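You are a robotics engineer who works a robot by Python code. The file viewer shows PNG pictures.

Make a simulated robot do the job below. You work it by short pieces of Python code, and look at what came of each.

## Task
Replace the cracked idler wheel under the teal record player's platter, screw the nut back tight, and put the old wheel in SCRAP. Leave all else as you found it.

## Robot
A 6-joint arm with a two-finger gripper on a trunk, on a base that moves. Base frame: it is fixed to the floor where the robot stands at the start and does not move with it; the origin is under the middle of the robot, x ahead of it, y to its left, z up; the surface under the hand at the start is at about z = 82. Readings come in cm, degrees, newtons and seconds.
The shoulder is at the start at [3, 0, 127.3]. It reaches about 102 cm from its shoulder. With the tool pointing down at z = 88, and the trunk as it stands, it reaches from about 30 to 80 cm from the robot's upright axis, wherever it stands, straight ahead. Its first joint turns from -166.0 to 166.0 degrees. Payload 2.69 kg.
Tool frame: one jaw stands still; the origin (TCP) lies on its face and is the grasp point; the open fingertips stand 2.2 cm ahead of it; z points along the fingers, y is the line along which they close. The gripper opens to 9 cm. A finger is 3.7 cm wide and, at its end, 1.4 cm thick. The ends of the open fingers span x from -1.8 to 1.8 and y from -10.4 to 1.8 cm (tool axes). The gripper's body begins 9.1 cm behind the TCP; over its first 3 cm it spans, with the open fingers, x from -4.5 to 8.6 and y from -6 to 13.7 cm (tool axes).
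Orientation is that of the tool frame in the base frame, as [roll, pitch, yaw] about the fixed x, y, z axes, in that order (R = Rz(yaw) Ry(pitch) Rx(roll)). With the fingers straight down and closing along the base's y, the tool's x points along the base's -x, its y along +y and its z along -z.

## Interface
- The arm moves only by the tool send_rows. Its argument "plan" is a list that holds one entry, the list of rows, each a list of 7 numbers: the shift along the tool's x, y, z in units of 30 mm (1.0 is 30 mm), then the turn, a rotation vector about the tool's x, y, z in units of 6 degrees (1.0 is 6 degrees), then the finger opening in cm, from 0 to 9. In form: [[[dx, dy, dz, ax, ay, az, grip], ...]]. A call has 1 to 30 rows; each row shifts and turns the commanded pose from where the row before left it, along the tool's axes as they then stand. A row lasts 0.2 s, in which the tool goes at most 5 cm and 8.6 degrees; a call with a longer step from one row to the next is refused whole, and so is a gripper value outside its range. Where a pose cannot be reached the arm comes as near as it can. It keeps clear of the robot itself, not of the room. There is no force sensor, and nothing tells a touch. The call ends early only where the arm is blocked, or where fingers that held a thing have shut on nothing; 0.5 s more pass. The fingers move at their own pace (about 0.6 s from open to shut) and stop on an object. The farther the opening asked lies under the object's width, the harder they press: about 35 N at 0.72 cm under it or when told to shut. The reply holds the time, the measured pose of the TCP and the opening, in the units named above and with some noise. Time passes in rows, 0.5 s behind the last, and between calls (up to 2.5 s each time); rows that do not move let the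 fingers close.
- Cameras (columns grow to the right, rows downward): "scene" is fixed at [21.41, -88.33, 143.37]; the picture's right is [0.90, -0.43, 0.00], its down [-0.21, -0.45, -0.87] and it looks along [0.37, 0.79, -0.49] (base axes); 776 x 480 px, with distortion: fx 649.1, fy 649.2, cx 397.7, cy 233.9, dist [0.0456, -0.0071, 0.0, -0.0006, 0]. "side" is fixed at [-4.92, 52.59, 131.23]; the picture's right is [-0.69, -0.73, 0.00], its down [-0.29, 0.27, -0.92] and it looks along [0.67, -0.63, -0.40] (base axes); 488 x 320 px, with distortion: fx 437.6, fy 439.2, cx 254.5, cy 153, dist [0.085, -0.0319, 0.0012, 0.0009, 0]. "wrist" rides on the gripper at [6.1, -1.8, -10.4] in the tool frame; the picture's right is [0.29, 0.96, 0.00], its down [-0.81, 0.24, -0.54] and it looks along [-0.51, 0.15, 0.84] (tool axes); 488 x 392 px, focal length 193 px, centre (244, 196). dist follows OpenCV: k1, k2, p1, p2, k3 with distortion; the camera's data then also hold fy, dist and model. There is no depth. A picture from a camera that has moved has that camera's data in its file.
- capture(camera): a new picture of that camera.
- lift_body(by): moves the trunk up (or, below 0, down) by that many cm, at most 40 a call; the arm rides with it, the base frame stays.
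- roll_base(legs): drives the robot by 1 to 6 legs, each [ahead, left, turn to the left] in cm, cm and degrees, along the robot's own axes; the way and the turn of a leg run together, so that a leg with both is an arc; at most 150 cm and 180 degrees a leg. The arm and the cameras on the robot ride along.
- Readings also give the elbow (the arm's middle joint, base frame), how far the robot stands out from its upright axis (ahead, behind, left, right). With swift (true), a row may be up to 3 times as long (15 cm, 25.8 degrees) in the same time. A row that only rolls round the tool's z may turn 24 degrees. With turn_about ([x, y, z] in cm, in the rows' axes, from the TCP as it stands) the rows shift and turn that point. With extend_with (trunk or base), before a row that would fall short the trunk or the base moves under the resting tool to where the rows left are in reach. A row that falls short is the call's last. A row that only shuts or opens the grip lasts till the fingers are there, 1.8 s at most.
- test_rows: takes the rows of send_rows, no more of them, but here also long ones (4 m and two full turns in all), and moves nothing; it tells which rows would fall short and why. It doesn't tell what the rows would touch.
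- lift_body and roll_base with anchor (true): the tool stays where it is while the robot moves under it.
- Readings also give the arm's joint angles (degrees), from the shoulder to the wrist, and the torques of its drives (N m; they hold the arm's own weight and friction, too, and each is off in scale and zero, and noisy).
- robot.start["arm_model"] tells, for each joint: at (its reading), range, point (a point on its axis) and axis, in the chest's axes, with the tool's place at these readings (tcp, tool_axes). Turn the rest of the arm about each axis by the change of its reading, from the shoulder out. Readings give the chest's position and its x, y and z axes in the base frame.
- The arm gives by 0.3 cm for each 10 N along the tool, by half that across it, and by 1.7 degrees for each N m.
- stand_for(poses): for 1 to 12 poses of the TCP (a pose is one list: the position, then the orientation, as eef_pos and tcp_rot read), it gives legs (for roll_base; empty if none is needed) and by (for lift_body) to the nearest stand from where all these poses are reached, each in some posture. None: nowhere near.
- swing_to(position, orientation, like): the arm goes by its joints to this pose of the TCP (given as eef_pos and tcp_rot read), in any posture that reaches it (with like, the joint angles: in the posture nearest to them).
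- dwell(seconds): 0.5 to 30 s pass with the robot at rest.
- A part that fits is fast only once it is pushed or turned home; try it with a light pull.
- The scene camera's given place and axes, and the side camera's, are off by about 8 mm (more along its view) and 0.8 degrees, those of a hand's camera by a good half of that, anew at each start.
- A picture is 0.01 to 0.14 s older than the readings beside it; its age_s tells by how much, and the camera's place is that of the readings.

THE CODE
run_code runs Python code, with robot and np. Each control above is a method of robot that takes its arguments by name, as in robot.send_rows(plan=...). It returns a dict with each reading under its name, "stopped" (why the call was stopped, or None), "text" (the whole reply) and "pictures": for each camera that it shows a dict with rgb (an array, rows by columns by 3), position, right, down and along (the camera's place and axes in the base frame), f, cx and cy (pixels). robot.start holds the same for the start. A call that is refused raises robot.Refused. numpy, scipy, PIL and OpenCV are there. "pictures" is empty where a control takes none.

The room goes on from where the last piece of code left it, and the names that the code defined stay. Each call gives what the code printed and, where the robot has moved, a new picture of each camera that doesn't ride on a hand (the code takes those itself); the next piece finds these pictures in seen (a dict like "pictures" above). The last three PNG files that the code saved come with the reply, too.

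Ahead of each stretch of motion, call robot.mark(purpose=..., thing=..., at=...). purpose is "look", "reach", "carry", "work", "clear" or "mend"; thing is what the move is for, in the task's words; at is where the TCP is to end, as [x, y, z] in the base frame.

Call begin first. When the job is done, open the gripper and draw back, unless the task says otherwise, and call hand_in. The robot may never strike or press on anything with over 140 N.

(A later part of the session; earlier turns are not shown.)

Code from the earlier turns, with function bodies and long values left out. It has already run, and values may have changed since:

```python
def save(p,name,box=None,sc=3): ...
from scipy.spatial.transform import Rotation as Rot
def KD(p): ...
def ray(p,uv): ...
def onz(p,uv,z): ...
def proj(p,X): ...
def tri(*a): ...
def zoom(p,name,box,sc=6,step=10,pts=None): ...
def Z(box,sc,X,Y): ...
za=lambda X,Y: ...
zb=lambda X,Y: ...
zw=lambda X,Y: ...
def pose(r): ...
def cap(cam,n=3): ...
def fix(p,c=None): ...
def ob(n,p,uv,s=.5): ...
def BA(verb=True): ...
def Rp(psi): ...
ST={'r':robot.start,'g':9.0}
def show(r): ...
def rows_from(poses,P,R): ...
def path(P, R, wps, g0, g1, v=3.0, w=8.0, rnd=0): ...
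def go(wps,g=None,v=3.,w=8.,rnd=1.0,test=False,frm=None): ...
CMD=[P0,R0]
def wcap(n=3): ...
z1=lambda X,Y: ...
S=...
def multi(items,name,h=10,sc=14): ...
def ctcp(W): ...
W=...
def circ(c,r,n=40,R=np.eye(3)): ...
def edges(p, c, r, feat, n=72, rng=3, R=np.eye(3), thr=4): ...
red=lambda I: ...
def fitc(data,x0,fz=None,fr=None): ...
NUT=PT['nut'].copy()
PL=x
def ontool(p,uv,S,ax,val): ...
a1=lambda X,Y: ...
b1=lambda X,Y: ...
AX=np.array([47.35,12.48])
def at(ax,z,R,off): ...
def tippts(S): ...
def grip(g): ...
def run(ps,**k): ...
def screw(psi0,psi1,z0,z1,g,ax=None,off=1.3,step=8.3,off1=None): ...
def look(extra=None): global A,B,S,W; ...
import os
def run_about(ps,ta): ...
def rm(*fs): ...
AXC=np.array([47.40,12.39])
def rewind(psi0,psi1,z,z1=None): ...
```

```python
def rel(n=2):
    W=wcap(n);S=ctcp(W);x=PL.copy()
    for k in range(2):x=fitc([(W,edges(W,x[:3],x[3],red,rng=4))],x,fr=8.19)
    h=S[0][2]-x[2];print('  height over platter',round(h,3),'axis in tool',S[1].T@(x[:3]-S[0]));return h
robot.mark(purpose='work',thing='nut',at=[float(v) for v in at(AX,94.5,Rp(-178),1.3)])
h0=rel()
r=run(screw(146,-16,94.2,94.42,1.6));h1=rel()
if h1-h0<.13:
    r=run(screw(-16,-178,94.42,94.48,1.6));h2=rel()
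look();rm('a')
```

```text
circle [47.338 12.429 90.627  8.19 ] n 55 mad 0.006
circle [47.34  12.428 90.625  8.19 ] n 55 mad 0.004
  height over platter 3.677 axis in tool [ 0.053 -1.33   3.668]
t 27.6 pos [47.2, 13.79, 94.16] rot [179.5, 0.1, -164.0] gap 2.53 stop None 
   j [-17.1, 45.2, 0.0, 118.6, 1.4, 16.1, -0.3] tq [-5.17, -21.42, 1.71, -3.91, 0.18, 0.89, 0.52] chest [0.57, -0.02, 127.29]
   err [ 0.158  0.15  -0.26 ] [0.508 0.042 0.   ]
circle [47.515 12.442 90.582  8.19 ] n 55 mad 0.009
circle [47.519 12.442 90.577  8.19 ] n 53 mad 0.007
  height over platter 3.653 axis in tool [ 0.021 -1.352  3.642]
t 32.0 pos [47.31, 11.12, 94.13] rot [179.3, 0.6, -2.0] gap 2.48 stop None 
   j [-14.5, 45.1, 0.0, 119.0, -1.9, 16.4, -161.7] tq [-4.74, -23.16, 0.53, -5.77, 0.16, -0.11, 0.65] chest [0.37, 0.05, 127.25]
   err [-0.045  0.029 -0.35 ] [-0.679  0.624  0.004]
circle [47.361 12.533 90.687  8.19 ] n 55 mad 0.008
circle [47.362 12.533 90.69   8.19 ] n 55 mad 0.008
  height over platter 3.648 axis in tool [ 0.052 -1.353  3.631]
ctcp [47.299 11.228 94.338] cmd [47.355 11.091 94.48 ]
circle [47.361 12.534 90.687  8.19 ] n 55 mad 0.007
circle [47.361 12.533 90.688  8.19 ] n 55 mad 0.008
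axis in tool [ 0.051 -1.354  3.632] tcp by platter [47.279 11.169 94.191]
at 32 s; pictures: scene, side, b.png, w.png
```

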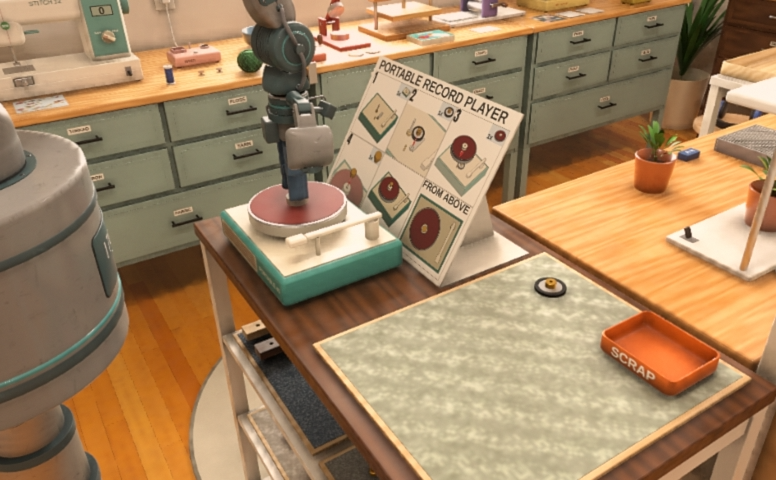

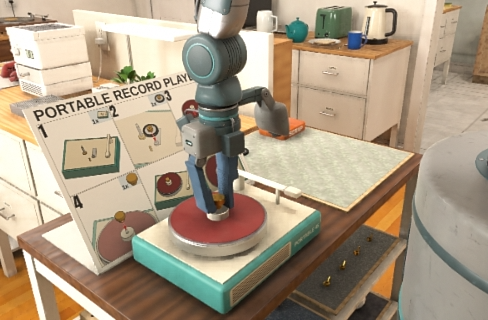

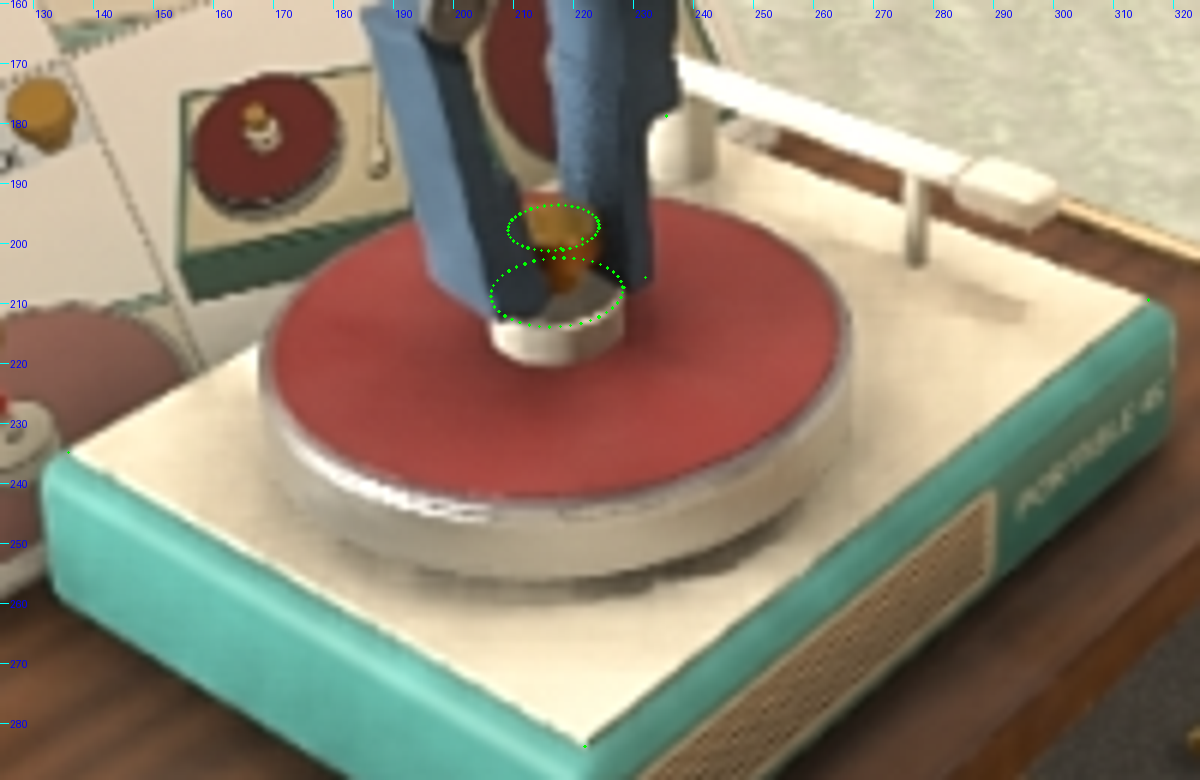

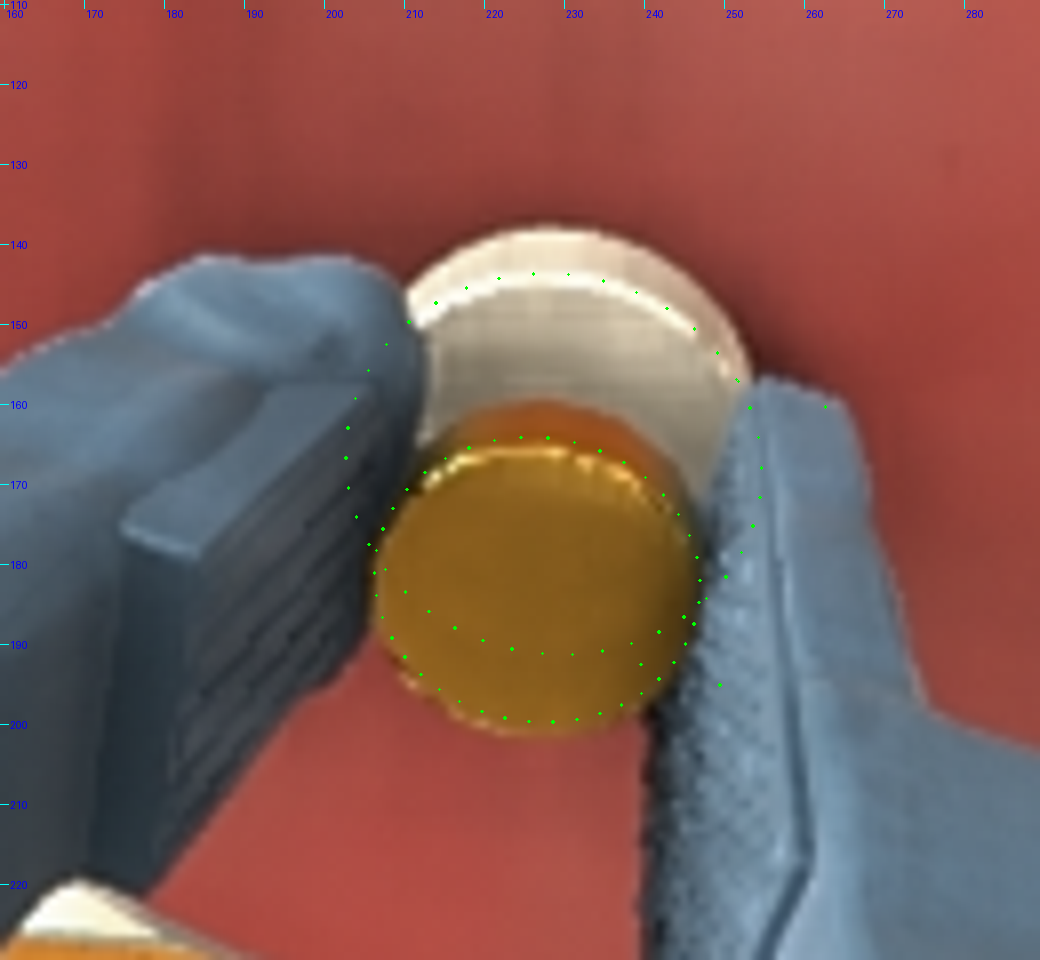

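```python
Wk,Bk,Sk=W,B,S
robot.mark(purpose='reach',thing='nut',at=[float(v) for v in at(AX,94.5,Rp(146),1.3)])
AXC=np.array([47.40,12.40])
r=rewind(-178,146,94.2,94.48);look();rm('a','b')
zoom(Bk,'b.png',(190,180,245,225),18,5)
```

```text
t 37.8 pos [48.19, 11.63, 94.72] rot [179.6, 0.2, 34.1] gap 2.5 stop None 
   j [-14.5, 44.9, 0.0, 117.8, -1.6, 17.2, 162.0] tq [-5.5, -18.27, 2.31, -3.49, 0.12, 0.58, 0.65] chest [0.34, 0.02, 127.26]
   err [0.063 0.308 0.24 ] [-0.443 -0.058  0.101]
ctcp [48.208 11.414 94.641] cmd [48.127 11.322 94.48 ]
circle [47.357 12.427 90.544  8.19 ] n 54 mad 0.01
circle [47.358 12.427 90.544  8.19 ] n 54 mad 0.01
axis in tool [-0.119 -1.344  4.089] tcp by platter [48.191 11.461 94.639]
at 38 s; pictures: scene, side, w.png, b.png
```

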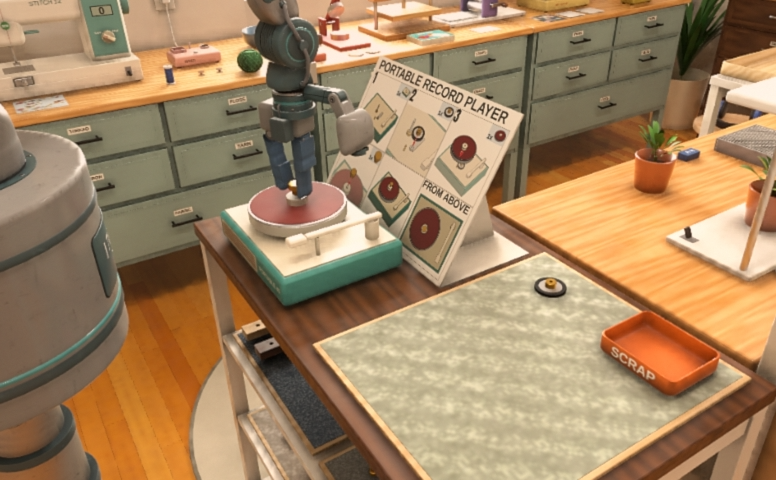

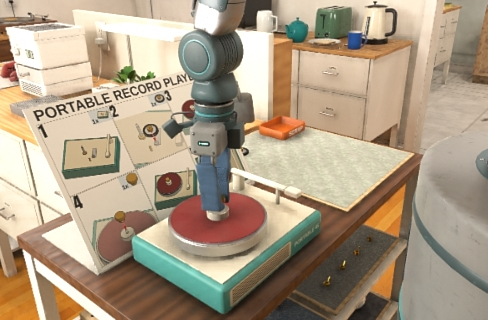

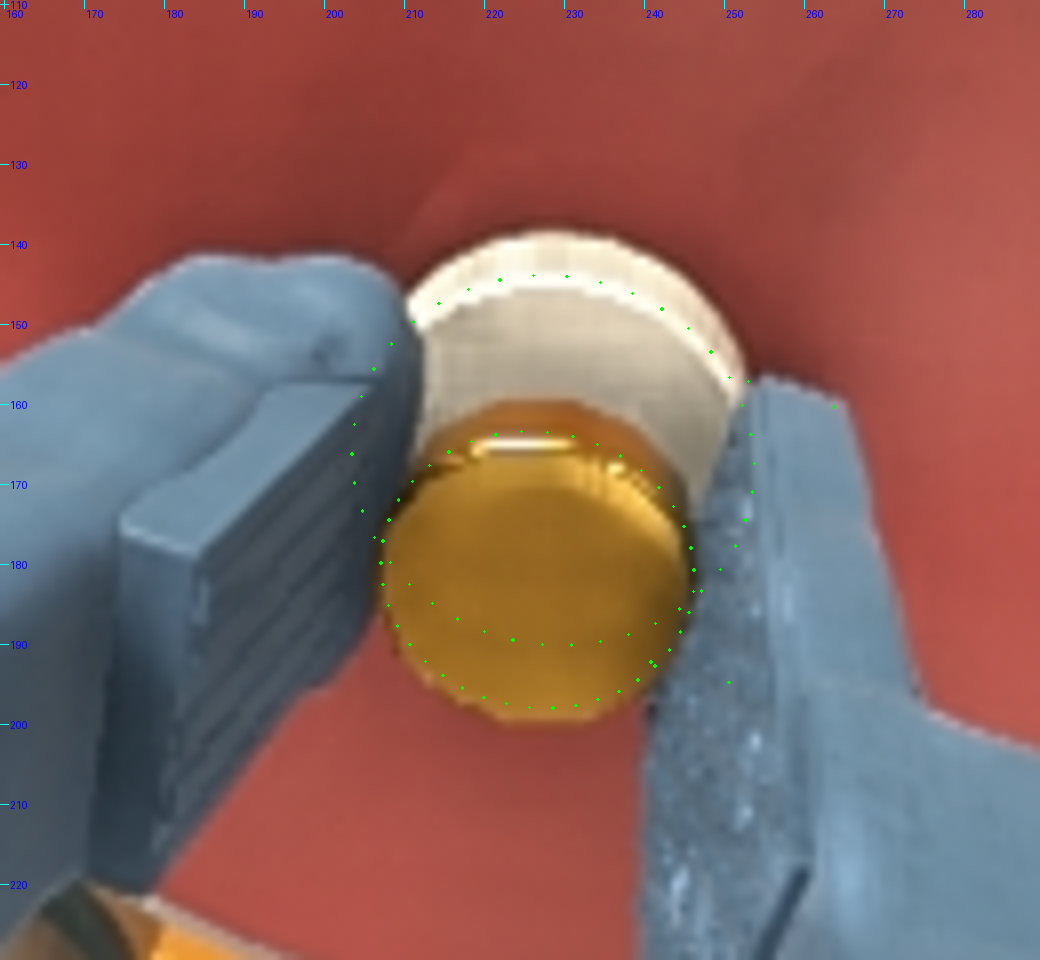

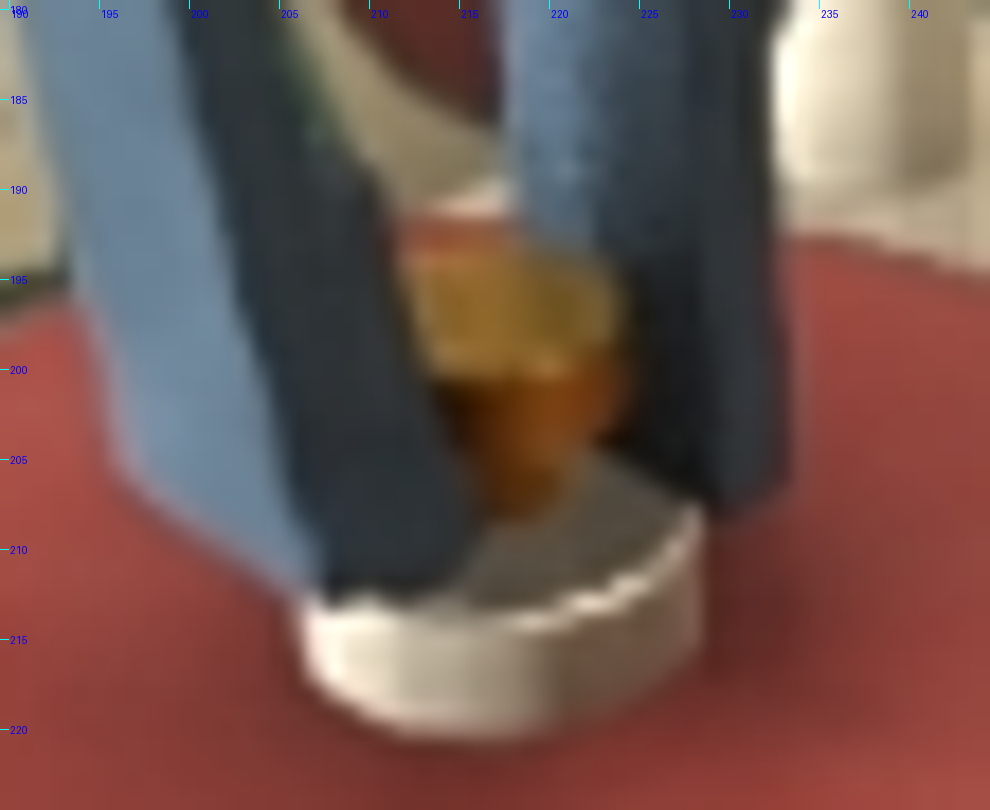

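```python
XO=[0.08]
def at(ax,z,R,off): return np.array([ax[0],ax[1],z])+R@np.array([XO[0],off,0])
robot.mark(purpose='work',thing='nut',at=[float(v) for v in at(AX,94.9,Rp(-16),1.3)])
h0=rel()
r=run(screw(146,-16,94.62,94.8,1.6));h1=rel()
look();rm('a')
```

```text
circle [47.358 12.426 90.544  8.19 ] n 54 mad 0.009
circle [47.357 12.427 90.544  8.19 ] n 54 mad 0.01
  height over platter 4.097 axis in tool [-0.119 -1.344  4.089]
t 42.2 pos [47.09, 13.64, 94.73] rot [-180.0, 0.1, -163.9] gap 2.5 stop None 
   j [-17.3, 44.5, 0.0, 119.0, -0.1, 16.3, 1.3] tq [-7.55, -20.84, 0.79, -4.42, 0.44, 0.32, 0.55] chest [0.38, -0.0, 127.25]
   err [ 0.125  0.012 -0.07 ] [ 0.028 -0.096  0.1  ]
circle [47.499 12.367 90.543  8.19 ] n 54 mad 0.008
circle [47.497 12.367 90.542  8.19 ] n 53 mad 0.008
  height over platter 4.145 axis in tool [-0.131 -1.336  4.147]
ctcp [46.994 13.619 94.687] cmd [46.965 13.628 94.8  ]
circle [47.498 12.368 90.543  8.19 ] n 54 mad 0.008
circle [47.497 12.368 90.542  8.19 ] n 53 mad 0.009
axis in tool [-0.131 -1.336  4.147] tcp by platter [46.837 13.725 94.686]
at 42 s; pictures: scene, side, b.png, w.png
```

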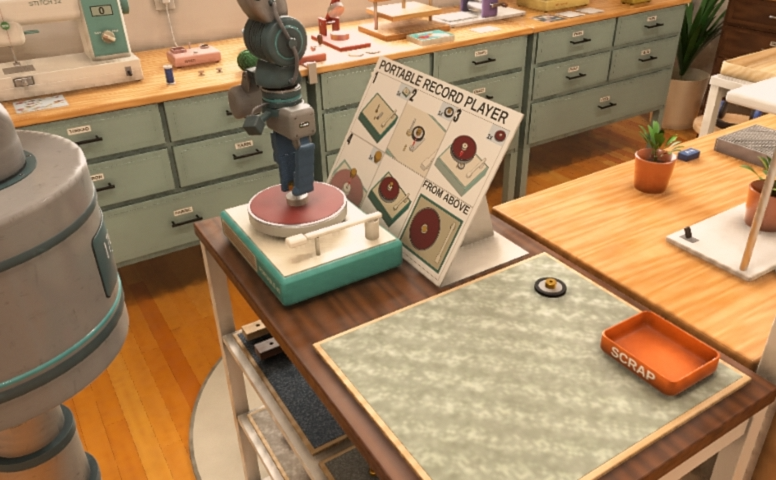

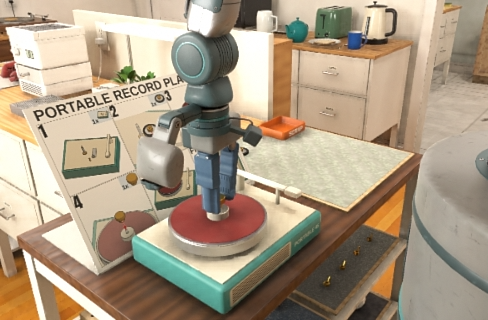

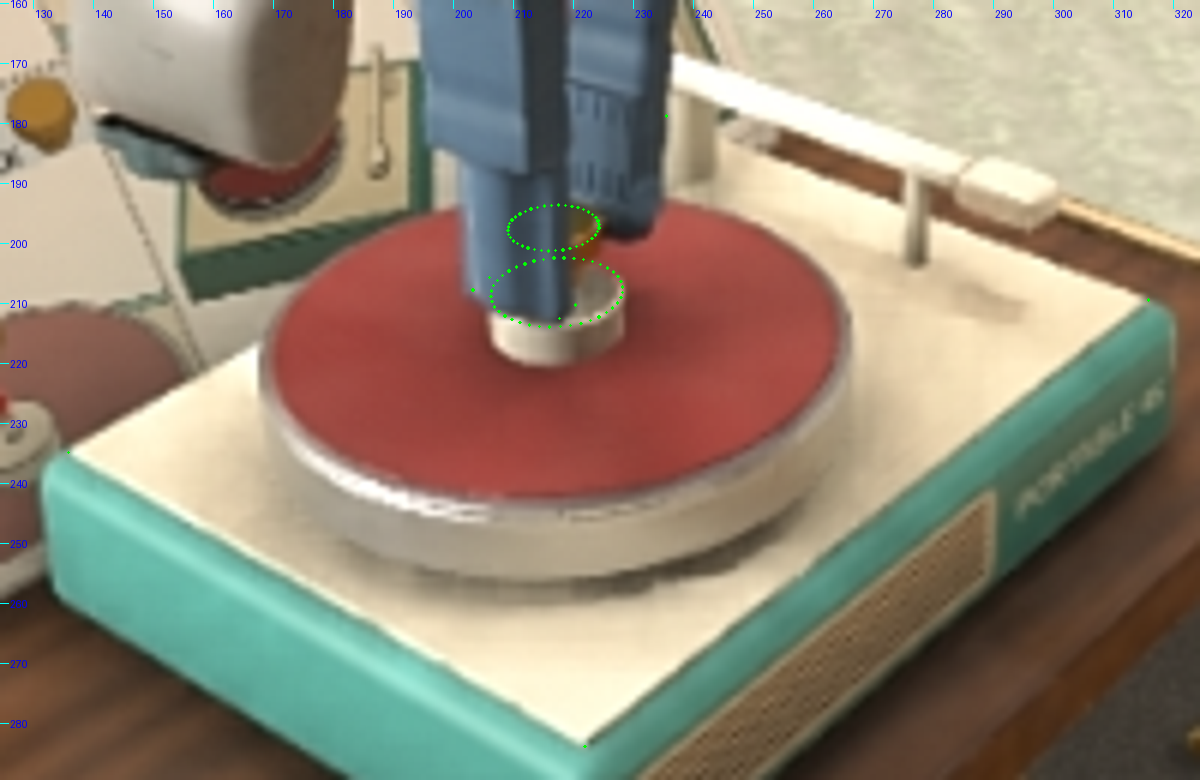

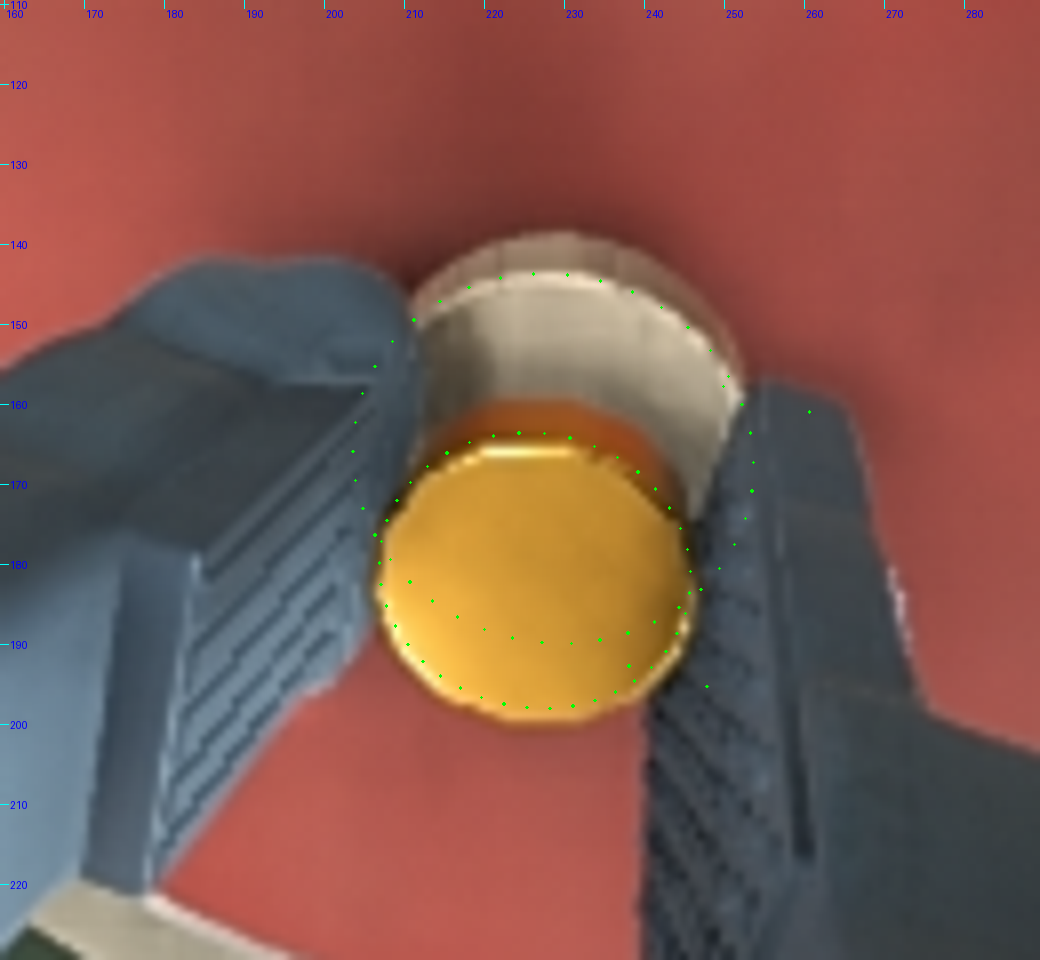

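```python
AXC=np.array([47.41,12.35]);XO[0]=.1
r=run(screw(-16,-178,94.8,94.87,1.6));h1=rel()
look();rm('a')
```

```text
t 46.5 pos [47.51, 11.24, 94.85] rot [179.7, 0.0, -1.7] gap 2.5 stop None 
   j [-14.4, 44.3, 0.0, 119.2, -1.2, 16.4, -162.7] tq [-5.92, -21.11, 0.92, -4.26, 0.46, 0.16, 0.63] chest [0.35, 0.01, 127.25]
   err [ 0.045  0.193 -0.02 ] [-0.3   0.01  0.3 ]
circle [47.31  12.513 90.721  8.19 ] n 55 mad 0.009
circle [47.309 12.509 90.721  8.19 ] n 55 mad 0.01
  height over platter 4.212 axis in tool [-0.133 -1.333  4.204]
ctcp [47.405 11.2   94.934] cmd [47.465 11.047 94.87 ]
circle [47.31  12.512 90.721  8.19 ] n 55 mad 0.009
circle [47.309 12.509 90.721  8.19 ] n 55 mad 0.009
axis in tool [-0.132 -1.333  4.204] tcp by platter [47.436 11.165 94.754]
at 46 s; pictures: scene, side, b.png, w.png
```

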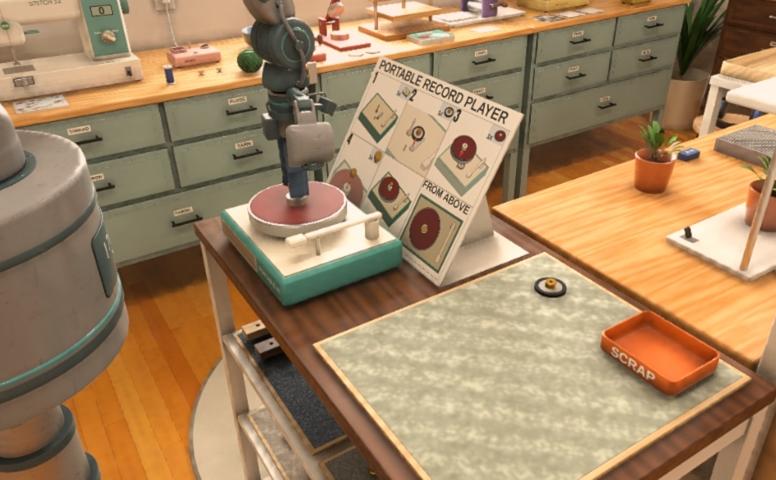

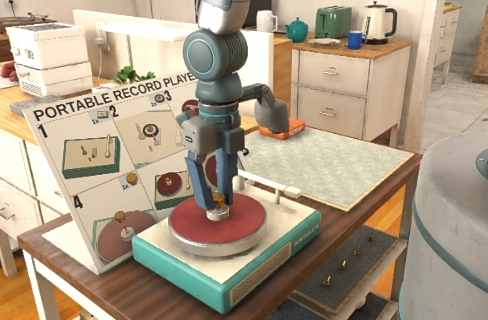

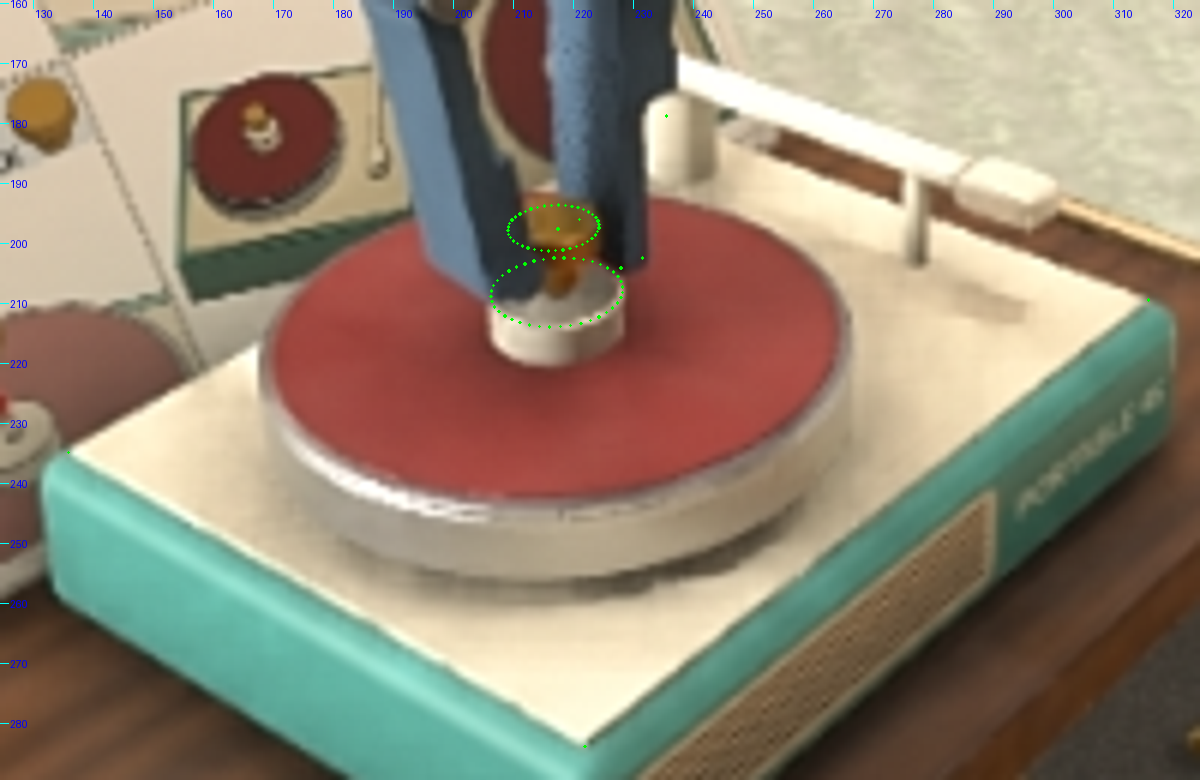

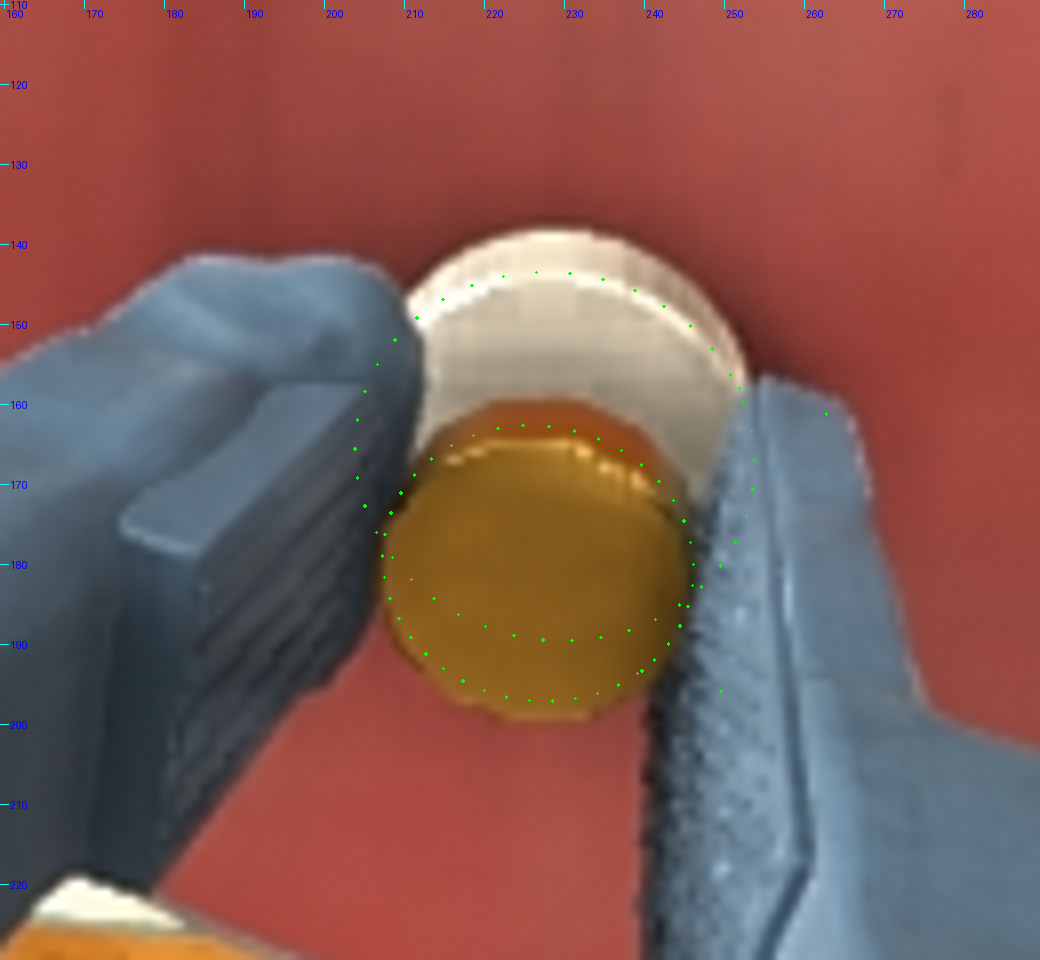

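```python
robot.mark(purpose='reach',thing='nut',at=[float(v) for v in at(AX,94.7,Rp(146),1.3)])
AXC=np.array([47.40,12.38]);XO[0]=0.0
r=rewind(-178,146,94.65,94.6);h0=rel()
```

```text
t 52.0 pos [48.34, 11.5, 94.77] rot [179.4, -0.2, 33.9] gap 2.5 stop None 
   j [-14.5, 44.8, 0.0, 118.1, -1.6, 16.6, 162.2] tq [-6.95, -16.76, 1.11, -1.64, 0.09, 1.03, 0.63] chest [0.36, 0.03, 127.26]
   err [0.213 0.198 0.17 ] [-0.386 -0.501 -0.101]
circle [47.354 12.379 90.611  8.19 ] n 54 mad 0.007
circle [47.355 12.377 90.61   8.19 ] n 54 mad 0.01
  height over platter 4.138 axis in tool [-0.224 -1.348  4.123]
at 52 s; pictures: scene, side
```

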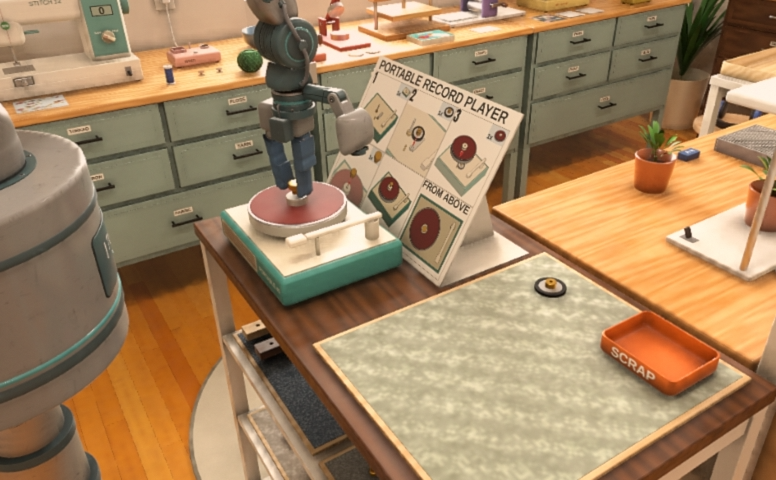

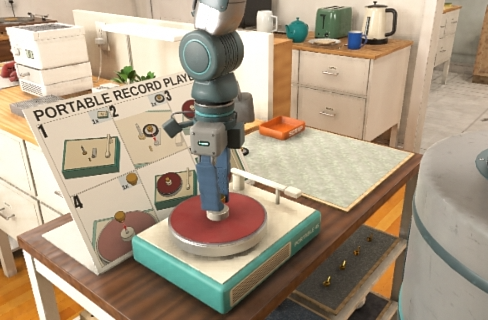

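```python
AX=np.array([47.37,12.44]);AXC=AX.copy();XO[0]=.22
print(CMD[0]);CMD[0]=at(AX,94.68,Rp(146),1.31)+[0,.08,0];print(CMD[0])
robot.mark(purpose='work',thing='nut',at=[float(v) for v in at(AX,95,Rp(-16),1.3)])
r=run(screw(146,-16,94.78,95.0,1.6));h1=rel()
look();rm('a')
```

```text
[48.127 11.302 94.6  ]
[48.285 11.557 94.68 ]
t 56.4 pos [46.97, 13.63, 94.78] rot [179.8, 0.2, -163.8] gap 2.5 stop None 
   j [-17.2, 44.1, 0.0, 119.6, 0.6, 15.7, 0.5] tq [-5.71, -20.94, 1.44, -3.18, 0.0, 1.61, 0.55] chest [0.59, 0.07, 127.26]
   err [ 0.17   0.001 -0.22 ] [ 0.248 -0.137  0.2  ]
circle [47.48  12.435 90.469  8.19 ] n 53 mad 0.007
circle [47.481 12.433 90.468  8.19 ] n 53 mad 0.01
  height over platter 4.206 axis in tool [-0.211 -1.339  4.203]
ctcp [46.885 13.637 94.674] cmd [46.8   13.629 95.   ]
circle [47.48  12.436 90.47   8.19 ] n 53 mad 0.007
circle [47.482 12.433 90.468  8.19 ] n 53 mad 0.01
axis in tool [-0.211 -1.34   4.202] tcp by platter [46.744 13.678 94.747]
at 56 s; pictures: scene, side, b.png, w.png
```

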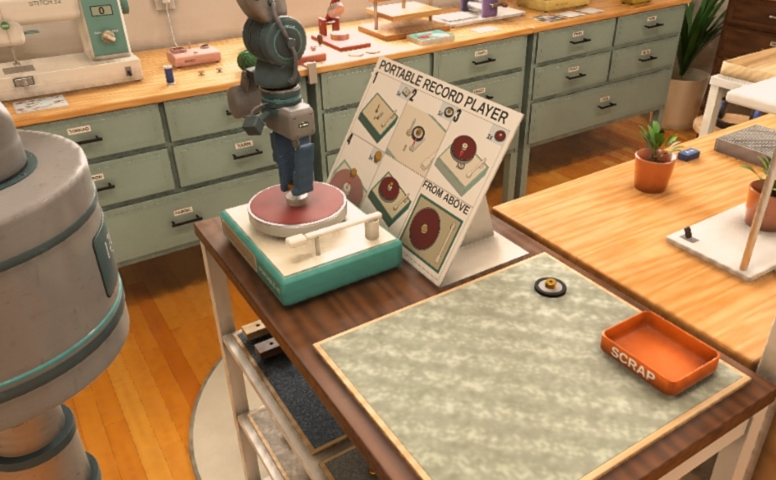

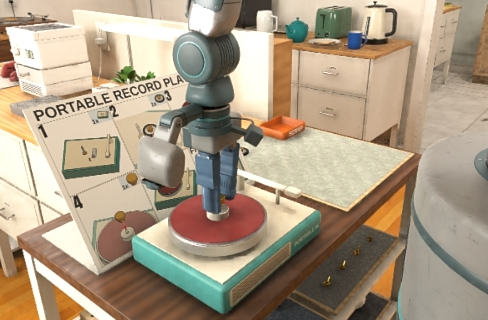

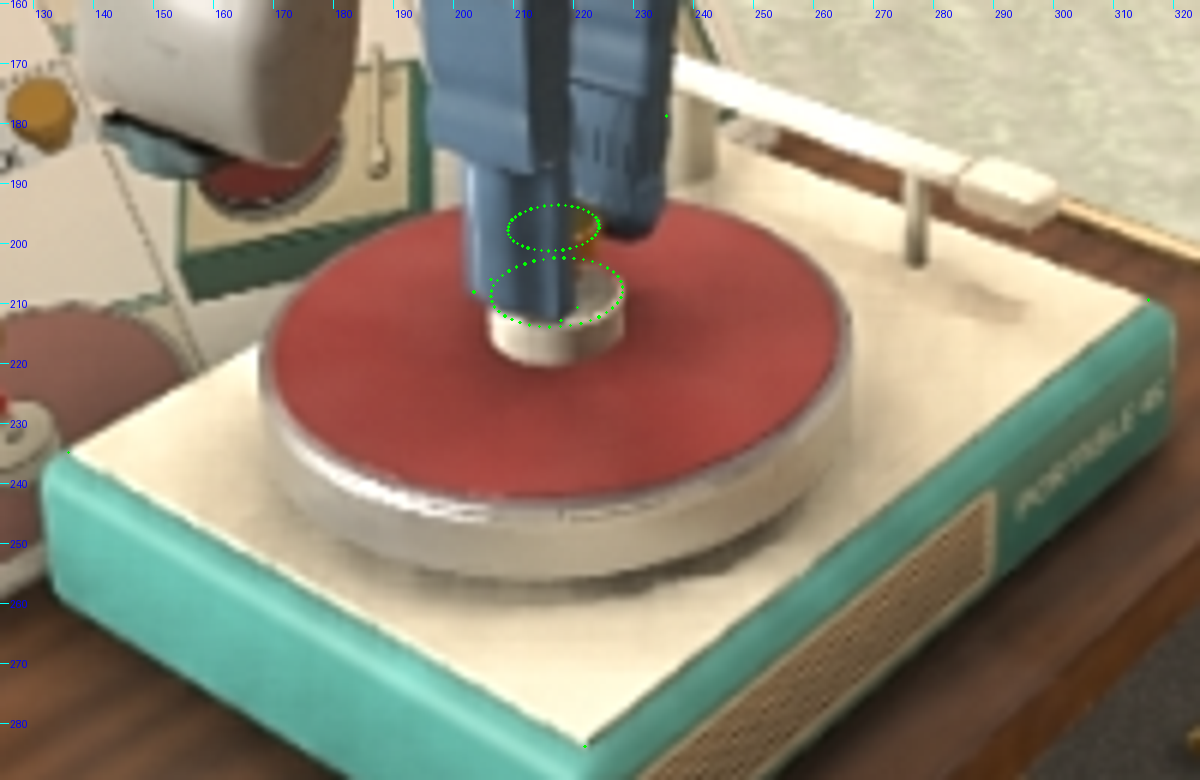

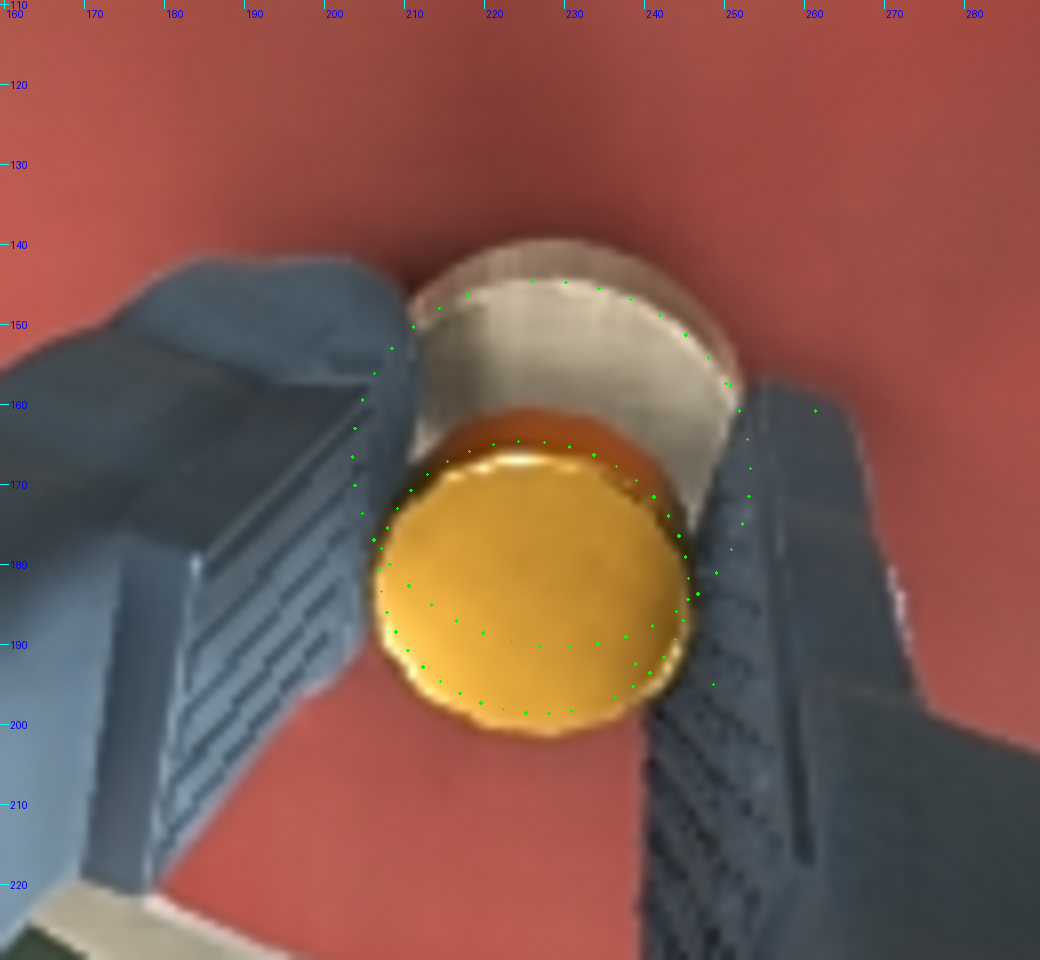

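```python
r=run(screw(-16,-178,95.0,95.07,1.6));h1=rel()
look();rm('a');zoom(B,'b.png',(190,180,245,225),18,5,proj(fix(B),circ(NUT,1.3)))
```

```text
t 60.9 pos [47.6, 11.19, 94.88] rot [179.7, 0.2, -2.0] gap 2.5 stop None 
   j [-14.2, 44.3, 0.0, 119.1, -0.6, 16.7, -163.2] tq [-4.68, -20.28, 0.78, -3.05, 0.03, 0.72, 0.37] chest [0.4, 0.21, 127.28]
   err [ 0.056  0.057 -0.19 ] [-0.293  0.21   0.001]
circle [47.322 12.474 90.605  8.19 ] n 55 mad 0.008
circle [47.323 12.476 90.602  8.19 ] n 55 mad 0.006
  height over platter 4.265 axis in tool [-0.217 -1.332  4.259]
ctcp [47.512 11.16  94.867] cmd [47.544 11.133 95.07 ]
circle [47.324 12.474 90.606  8.19 ] n 55 mad 0.007
circle [47.323 12.475 90.603  8.19 ] n 55 mad 0.007
axis in tool [-0.216 -1.332  4.257] tcp by platter [47.529 11.159 94.805]
at 61 s; pictures: scene, side, w.png, b.png
```

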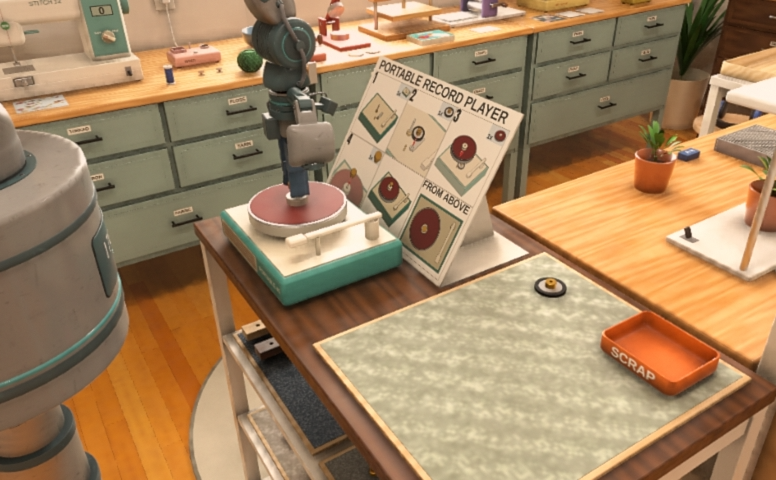

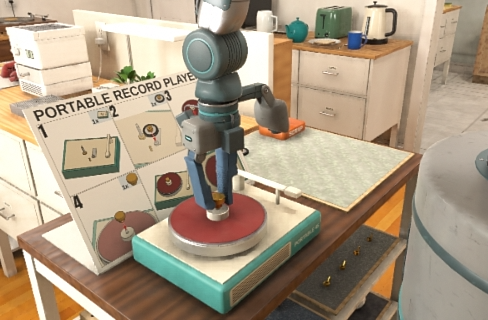

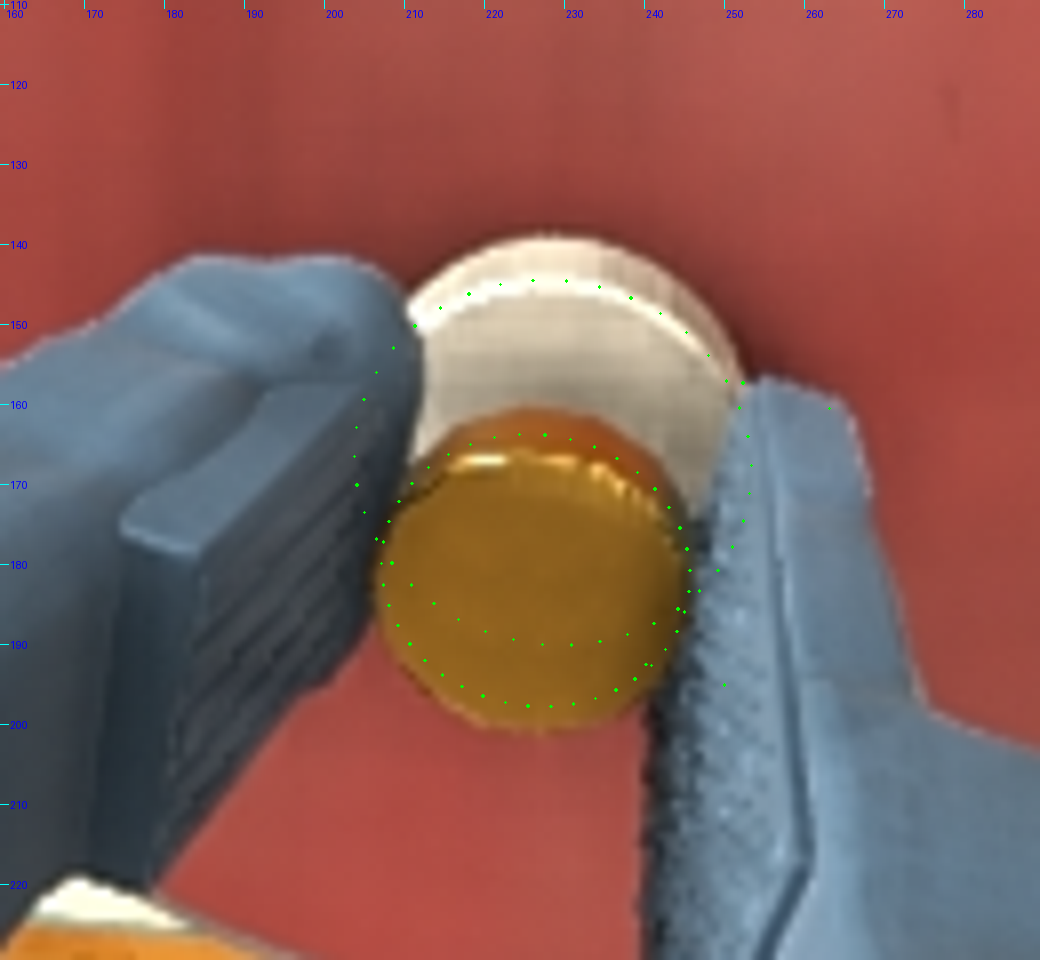

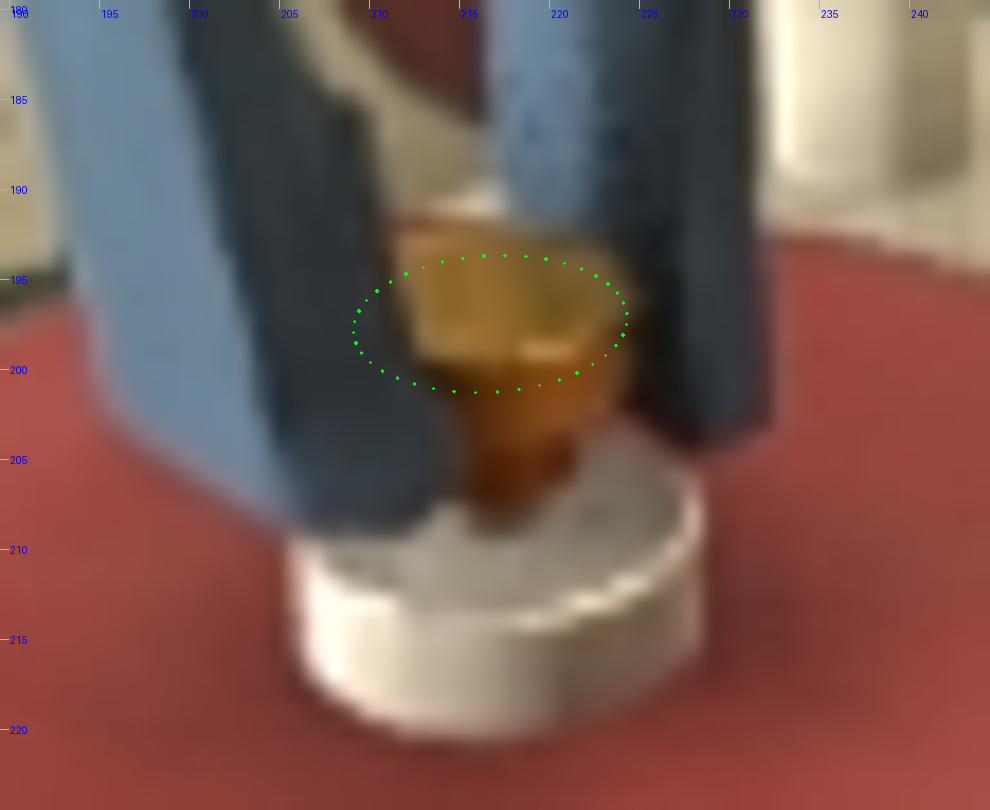

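```python
r=run([(at(AXC,95.27,Rp(-178),1.3),Rp(-178),1.6)]);rel()
```

```text
t 61.2 pos [47.6, 11.19, 94.88] rot [179.7, 0.2, -2.1] gap 2.5 stop None 
   j [-14.2, 44.2, 0.0, 119.2, -0.6, 16.6, -163.1] tq [-4.55, -21.98, 0.6, -3.65, -0.13, 0.67, 0.48] chest [0.45, 0.22, 127.27]
   err [ 0.056  0.057 -0.39 ] [-0.293  0.211 -0.099]
circle [47.321 12.477 90.602  8.19 ] n 55 mad 0.008
circle [47.322 12.478 90.602  8.19 ] n 55 mad 0.007
  height over platter 4.265 axis in tool [-0.218 -1.331  4.258]
at 61 s; pictures: scene, side
```

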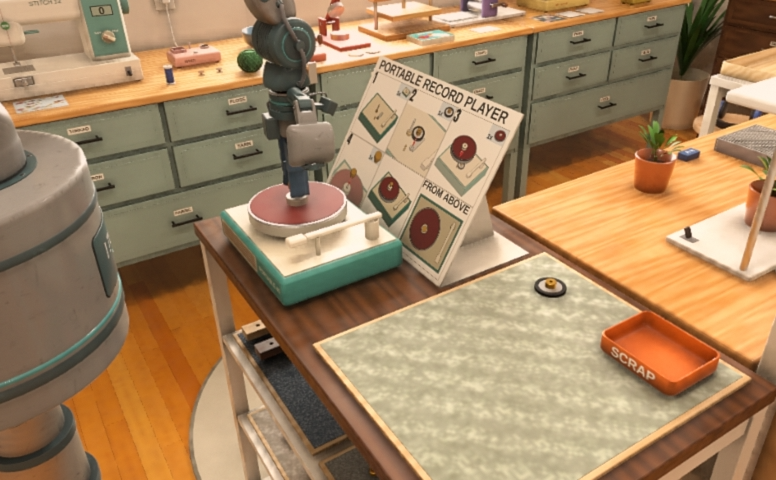

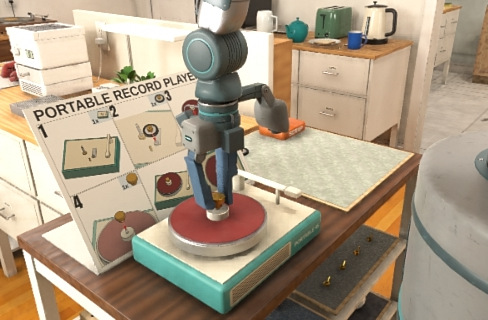

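```python
def rewind(psi0,psi1,z,z1=None,xo=0.):
    z1=z if z1 is None else z1;s=np.sign(psi1-psi0)
    ps=[(at(AXC,z,Rp(psi0),1.3),Rp(psi0),1.6),(at(AXC,z,Rp(psi0),1.3),Rp(psi0),3.8),(at(AXC,z+.3,Rp(psi0),1.7),Rp(psi0),3.8)]
    XO[0]=xo;a=psi0+s*16;b=psi1-s*16
    ps+=[(at(AXC,z+1.6,Rp(psi0+s*8),1.8),Rp(psi0+s*8),3.8)]
    top=at(AXC,z+3,Rp(a),1.8);ps+=[(top,Rp(a),3.8)]
    n=int(np.ceil(abs(b-a)/23.5));ps+=[(top,Rp(a+(b-a)*k/n),3.8) for k in range(1,n+1)]
    ps+=[(at(AXC,z+3,Rp(b+s*8),1.8),Rp(b+s*8),3.8),(at(AXC,z+2.5,Rp(psi1),1.8),Rp(psi1),3.8),(at(AXC,z1+1.2,Rp(psi1),1.8),Rp(psi1),3.8),(at(AXC,z1+.2,Rp(psi1),1.65),Rp(psi1),3.8)]
    ps+=[(at(AXC,z1,Rp(psi1),1.3),Rp(psi1),3.8),(at(AXC,z1,Rp(psi1),1.3),Rp(psi1),1.6)]
    return run(ps)
def rel(n=2):
    global AXT
    W=wcap(n);S=ctcp(W);x=PL.copy()
    import io,contextlib
    with contextlib.redirect_stdout(io.StringIO()):
        for k in range(2):x=fitc([(W,edges(W,x[:3],x[3],red,rng=4))],x,fr=8.19)
    AXT=S[1].T@(x[:3]-S[0]);h=S[0][2]-x[2];print('  height over platter',round(h,3),'axis in tool',AXT,'axis',x[:3]);return h
robot.mark(purpose='reach',thing='nut',at=[float(v) for v in at(AX,94.8,Rp(146),1.3)])
r=rewind(-178,146,94.8,94.8);h0=rel()
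```

```text
t 67.0 pos [48.17, 11.41, 94.72] rot [179.4, 0.2, 34.0] gap 2.5 stop None 
   j [-14.5, 44.9, 0.0, 117.9, -1.9, 17.1, 162.4] tq [-6.29, -18.6, 1.57, -2.82, 0.04, 0.54, 0.54] chest [0.37, 0.03, 127.15]
   err [ 0.073  0.048 -0.08 ] [-0.609 -0.17   0.001]
  height over platter 4.088 axis in tool [-0.069 -1.349  4.077] axis [47.278 12.331 90.55 ]
at 67 s; pictures: scene, side
```

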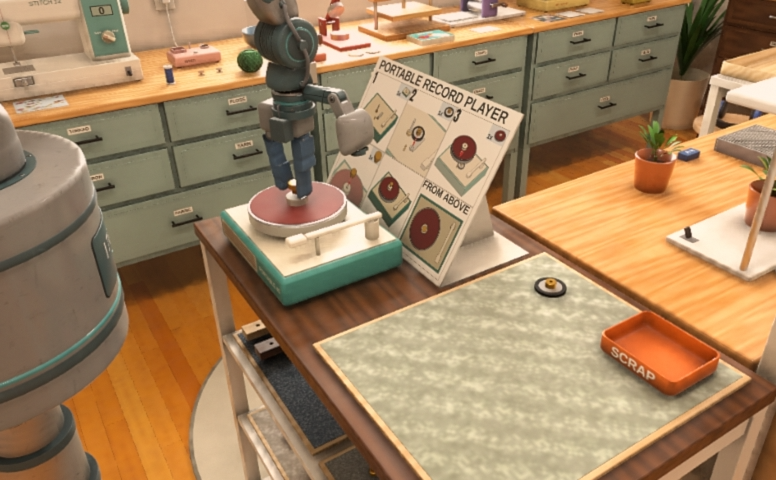

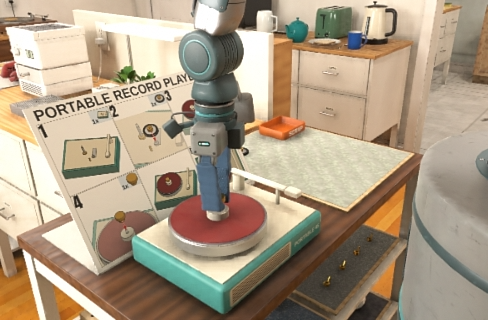

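```python
XO[0]=.07;CMD[0]=at(AX,94.65,Rp(146),1.31)+[0,.06,0]
robot.mark(purpose='work',thing='nut',at=[float(v) for v in at(AX,95,Rp(-16),1.3)])
r=run(screw(146,-16,94.8,94.98,1.6));h1=rel()
look();rm('a');zoom(B,'b.png',(190,180,245,225),18,5,proj(fix(B),circ(NUT,1.3)))
```

```text
t 71.5 pos [46.99, 13.66, 95.08] rot [-180.0, 0.1, -163.9] gap 2.5 stop None 
   j [-17.3, 43.9, 0.0, 119.2, 0.2, 16.7, 1.0] tq [-4.89, -17.58, 0.88, -2.86, -0.03, 0.66, 0.74] chest [0.37, 0.08, 127.2]
   err [ 0.046 -0.01   0.1  ] [ 0.028 -0.096  0.1  ]
  height over platter 4.592 axis in tool [-0.227 -1.36   4.59 ] axis [47.574 12.292 90.532]
ctcp [46.974 13.525 95.124] cmd [46.944 13.67  94.98 ]
circle [47.573 12.297 90.532  8.19 ] n 47 mad 0.008
circle [47.573 12.292 90.532  8.19 ] n 54 mad 0.01
axis in tool [-0.226 -1.36   4.59 ] tcp by platter [46.742 13.707 95.134]
at 71 s; pictures: scene, side, w.png, b.png
```

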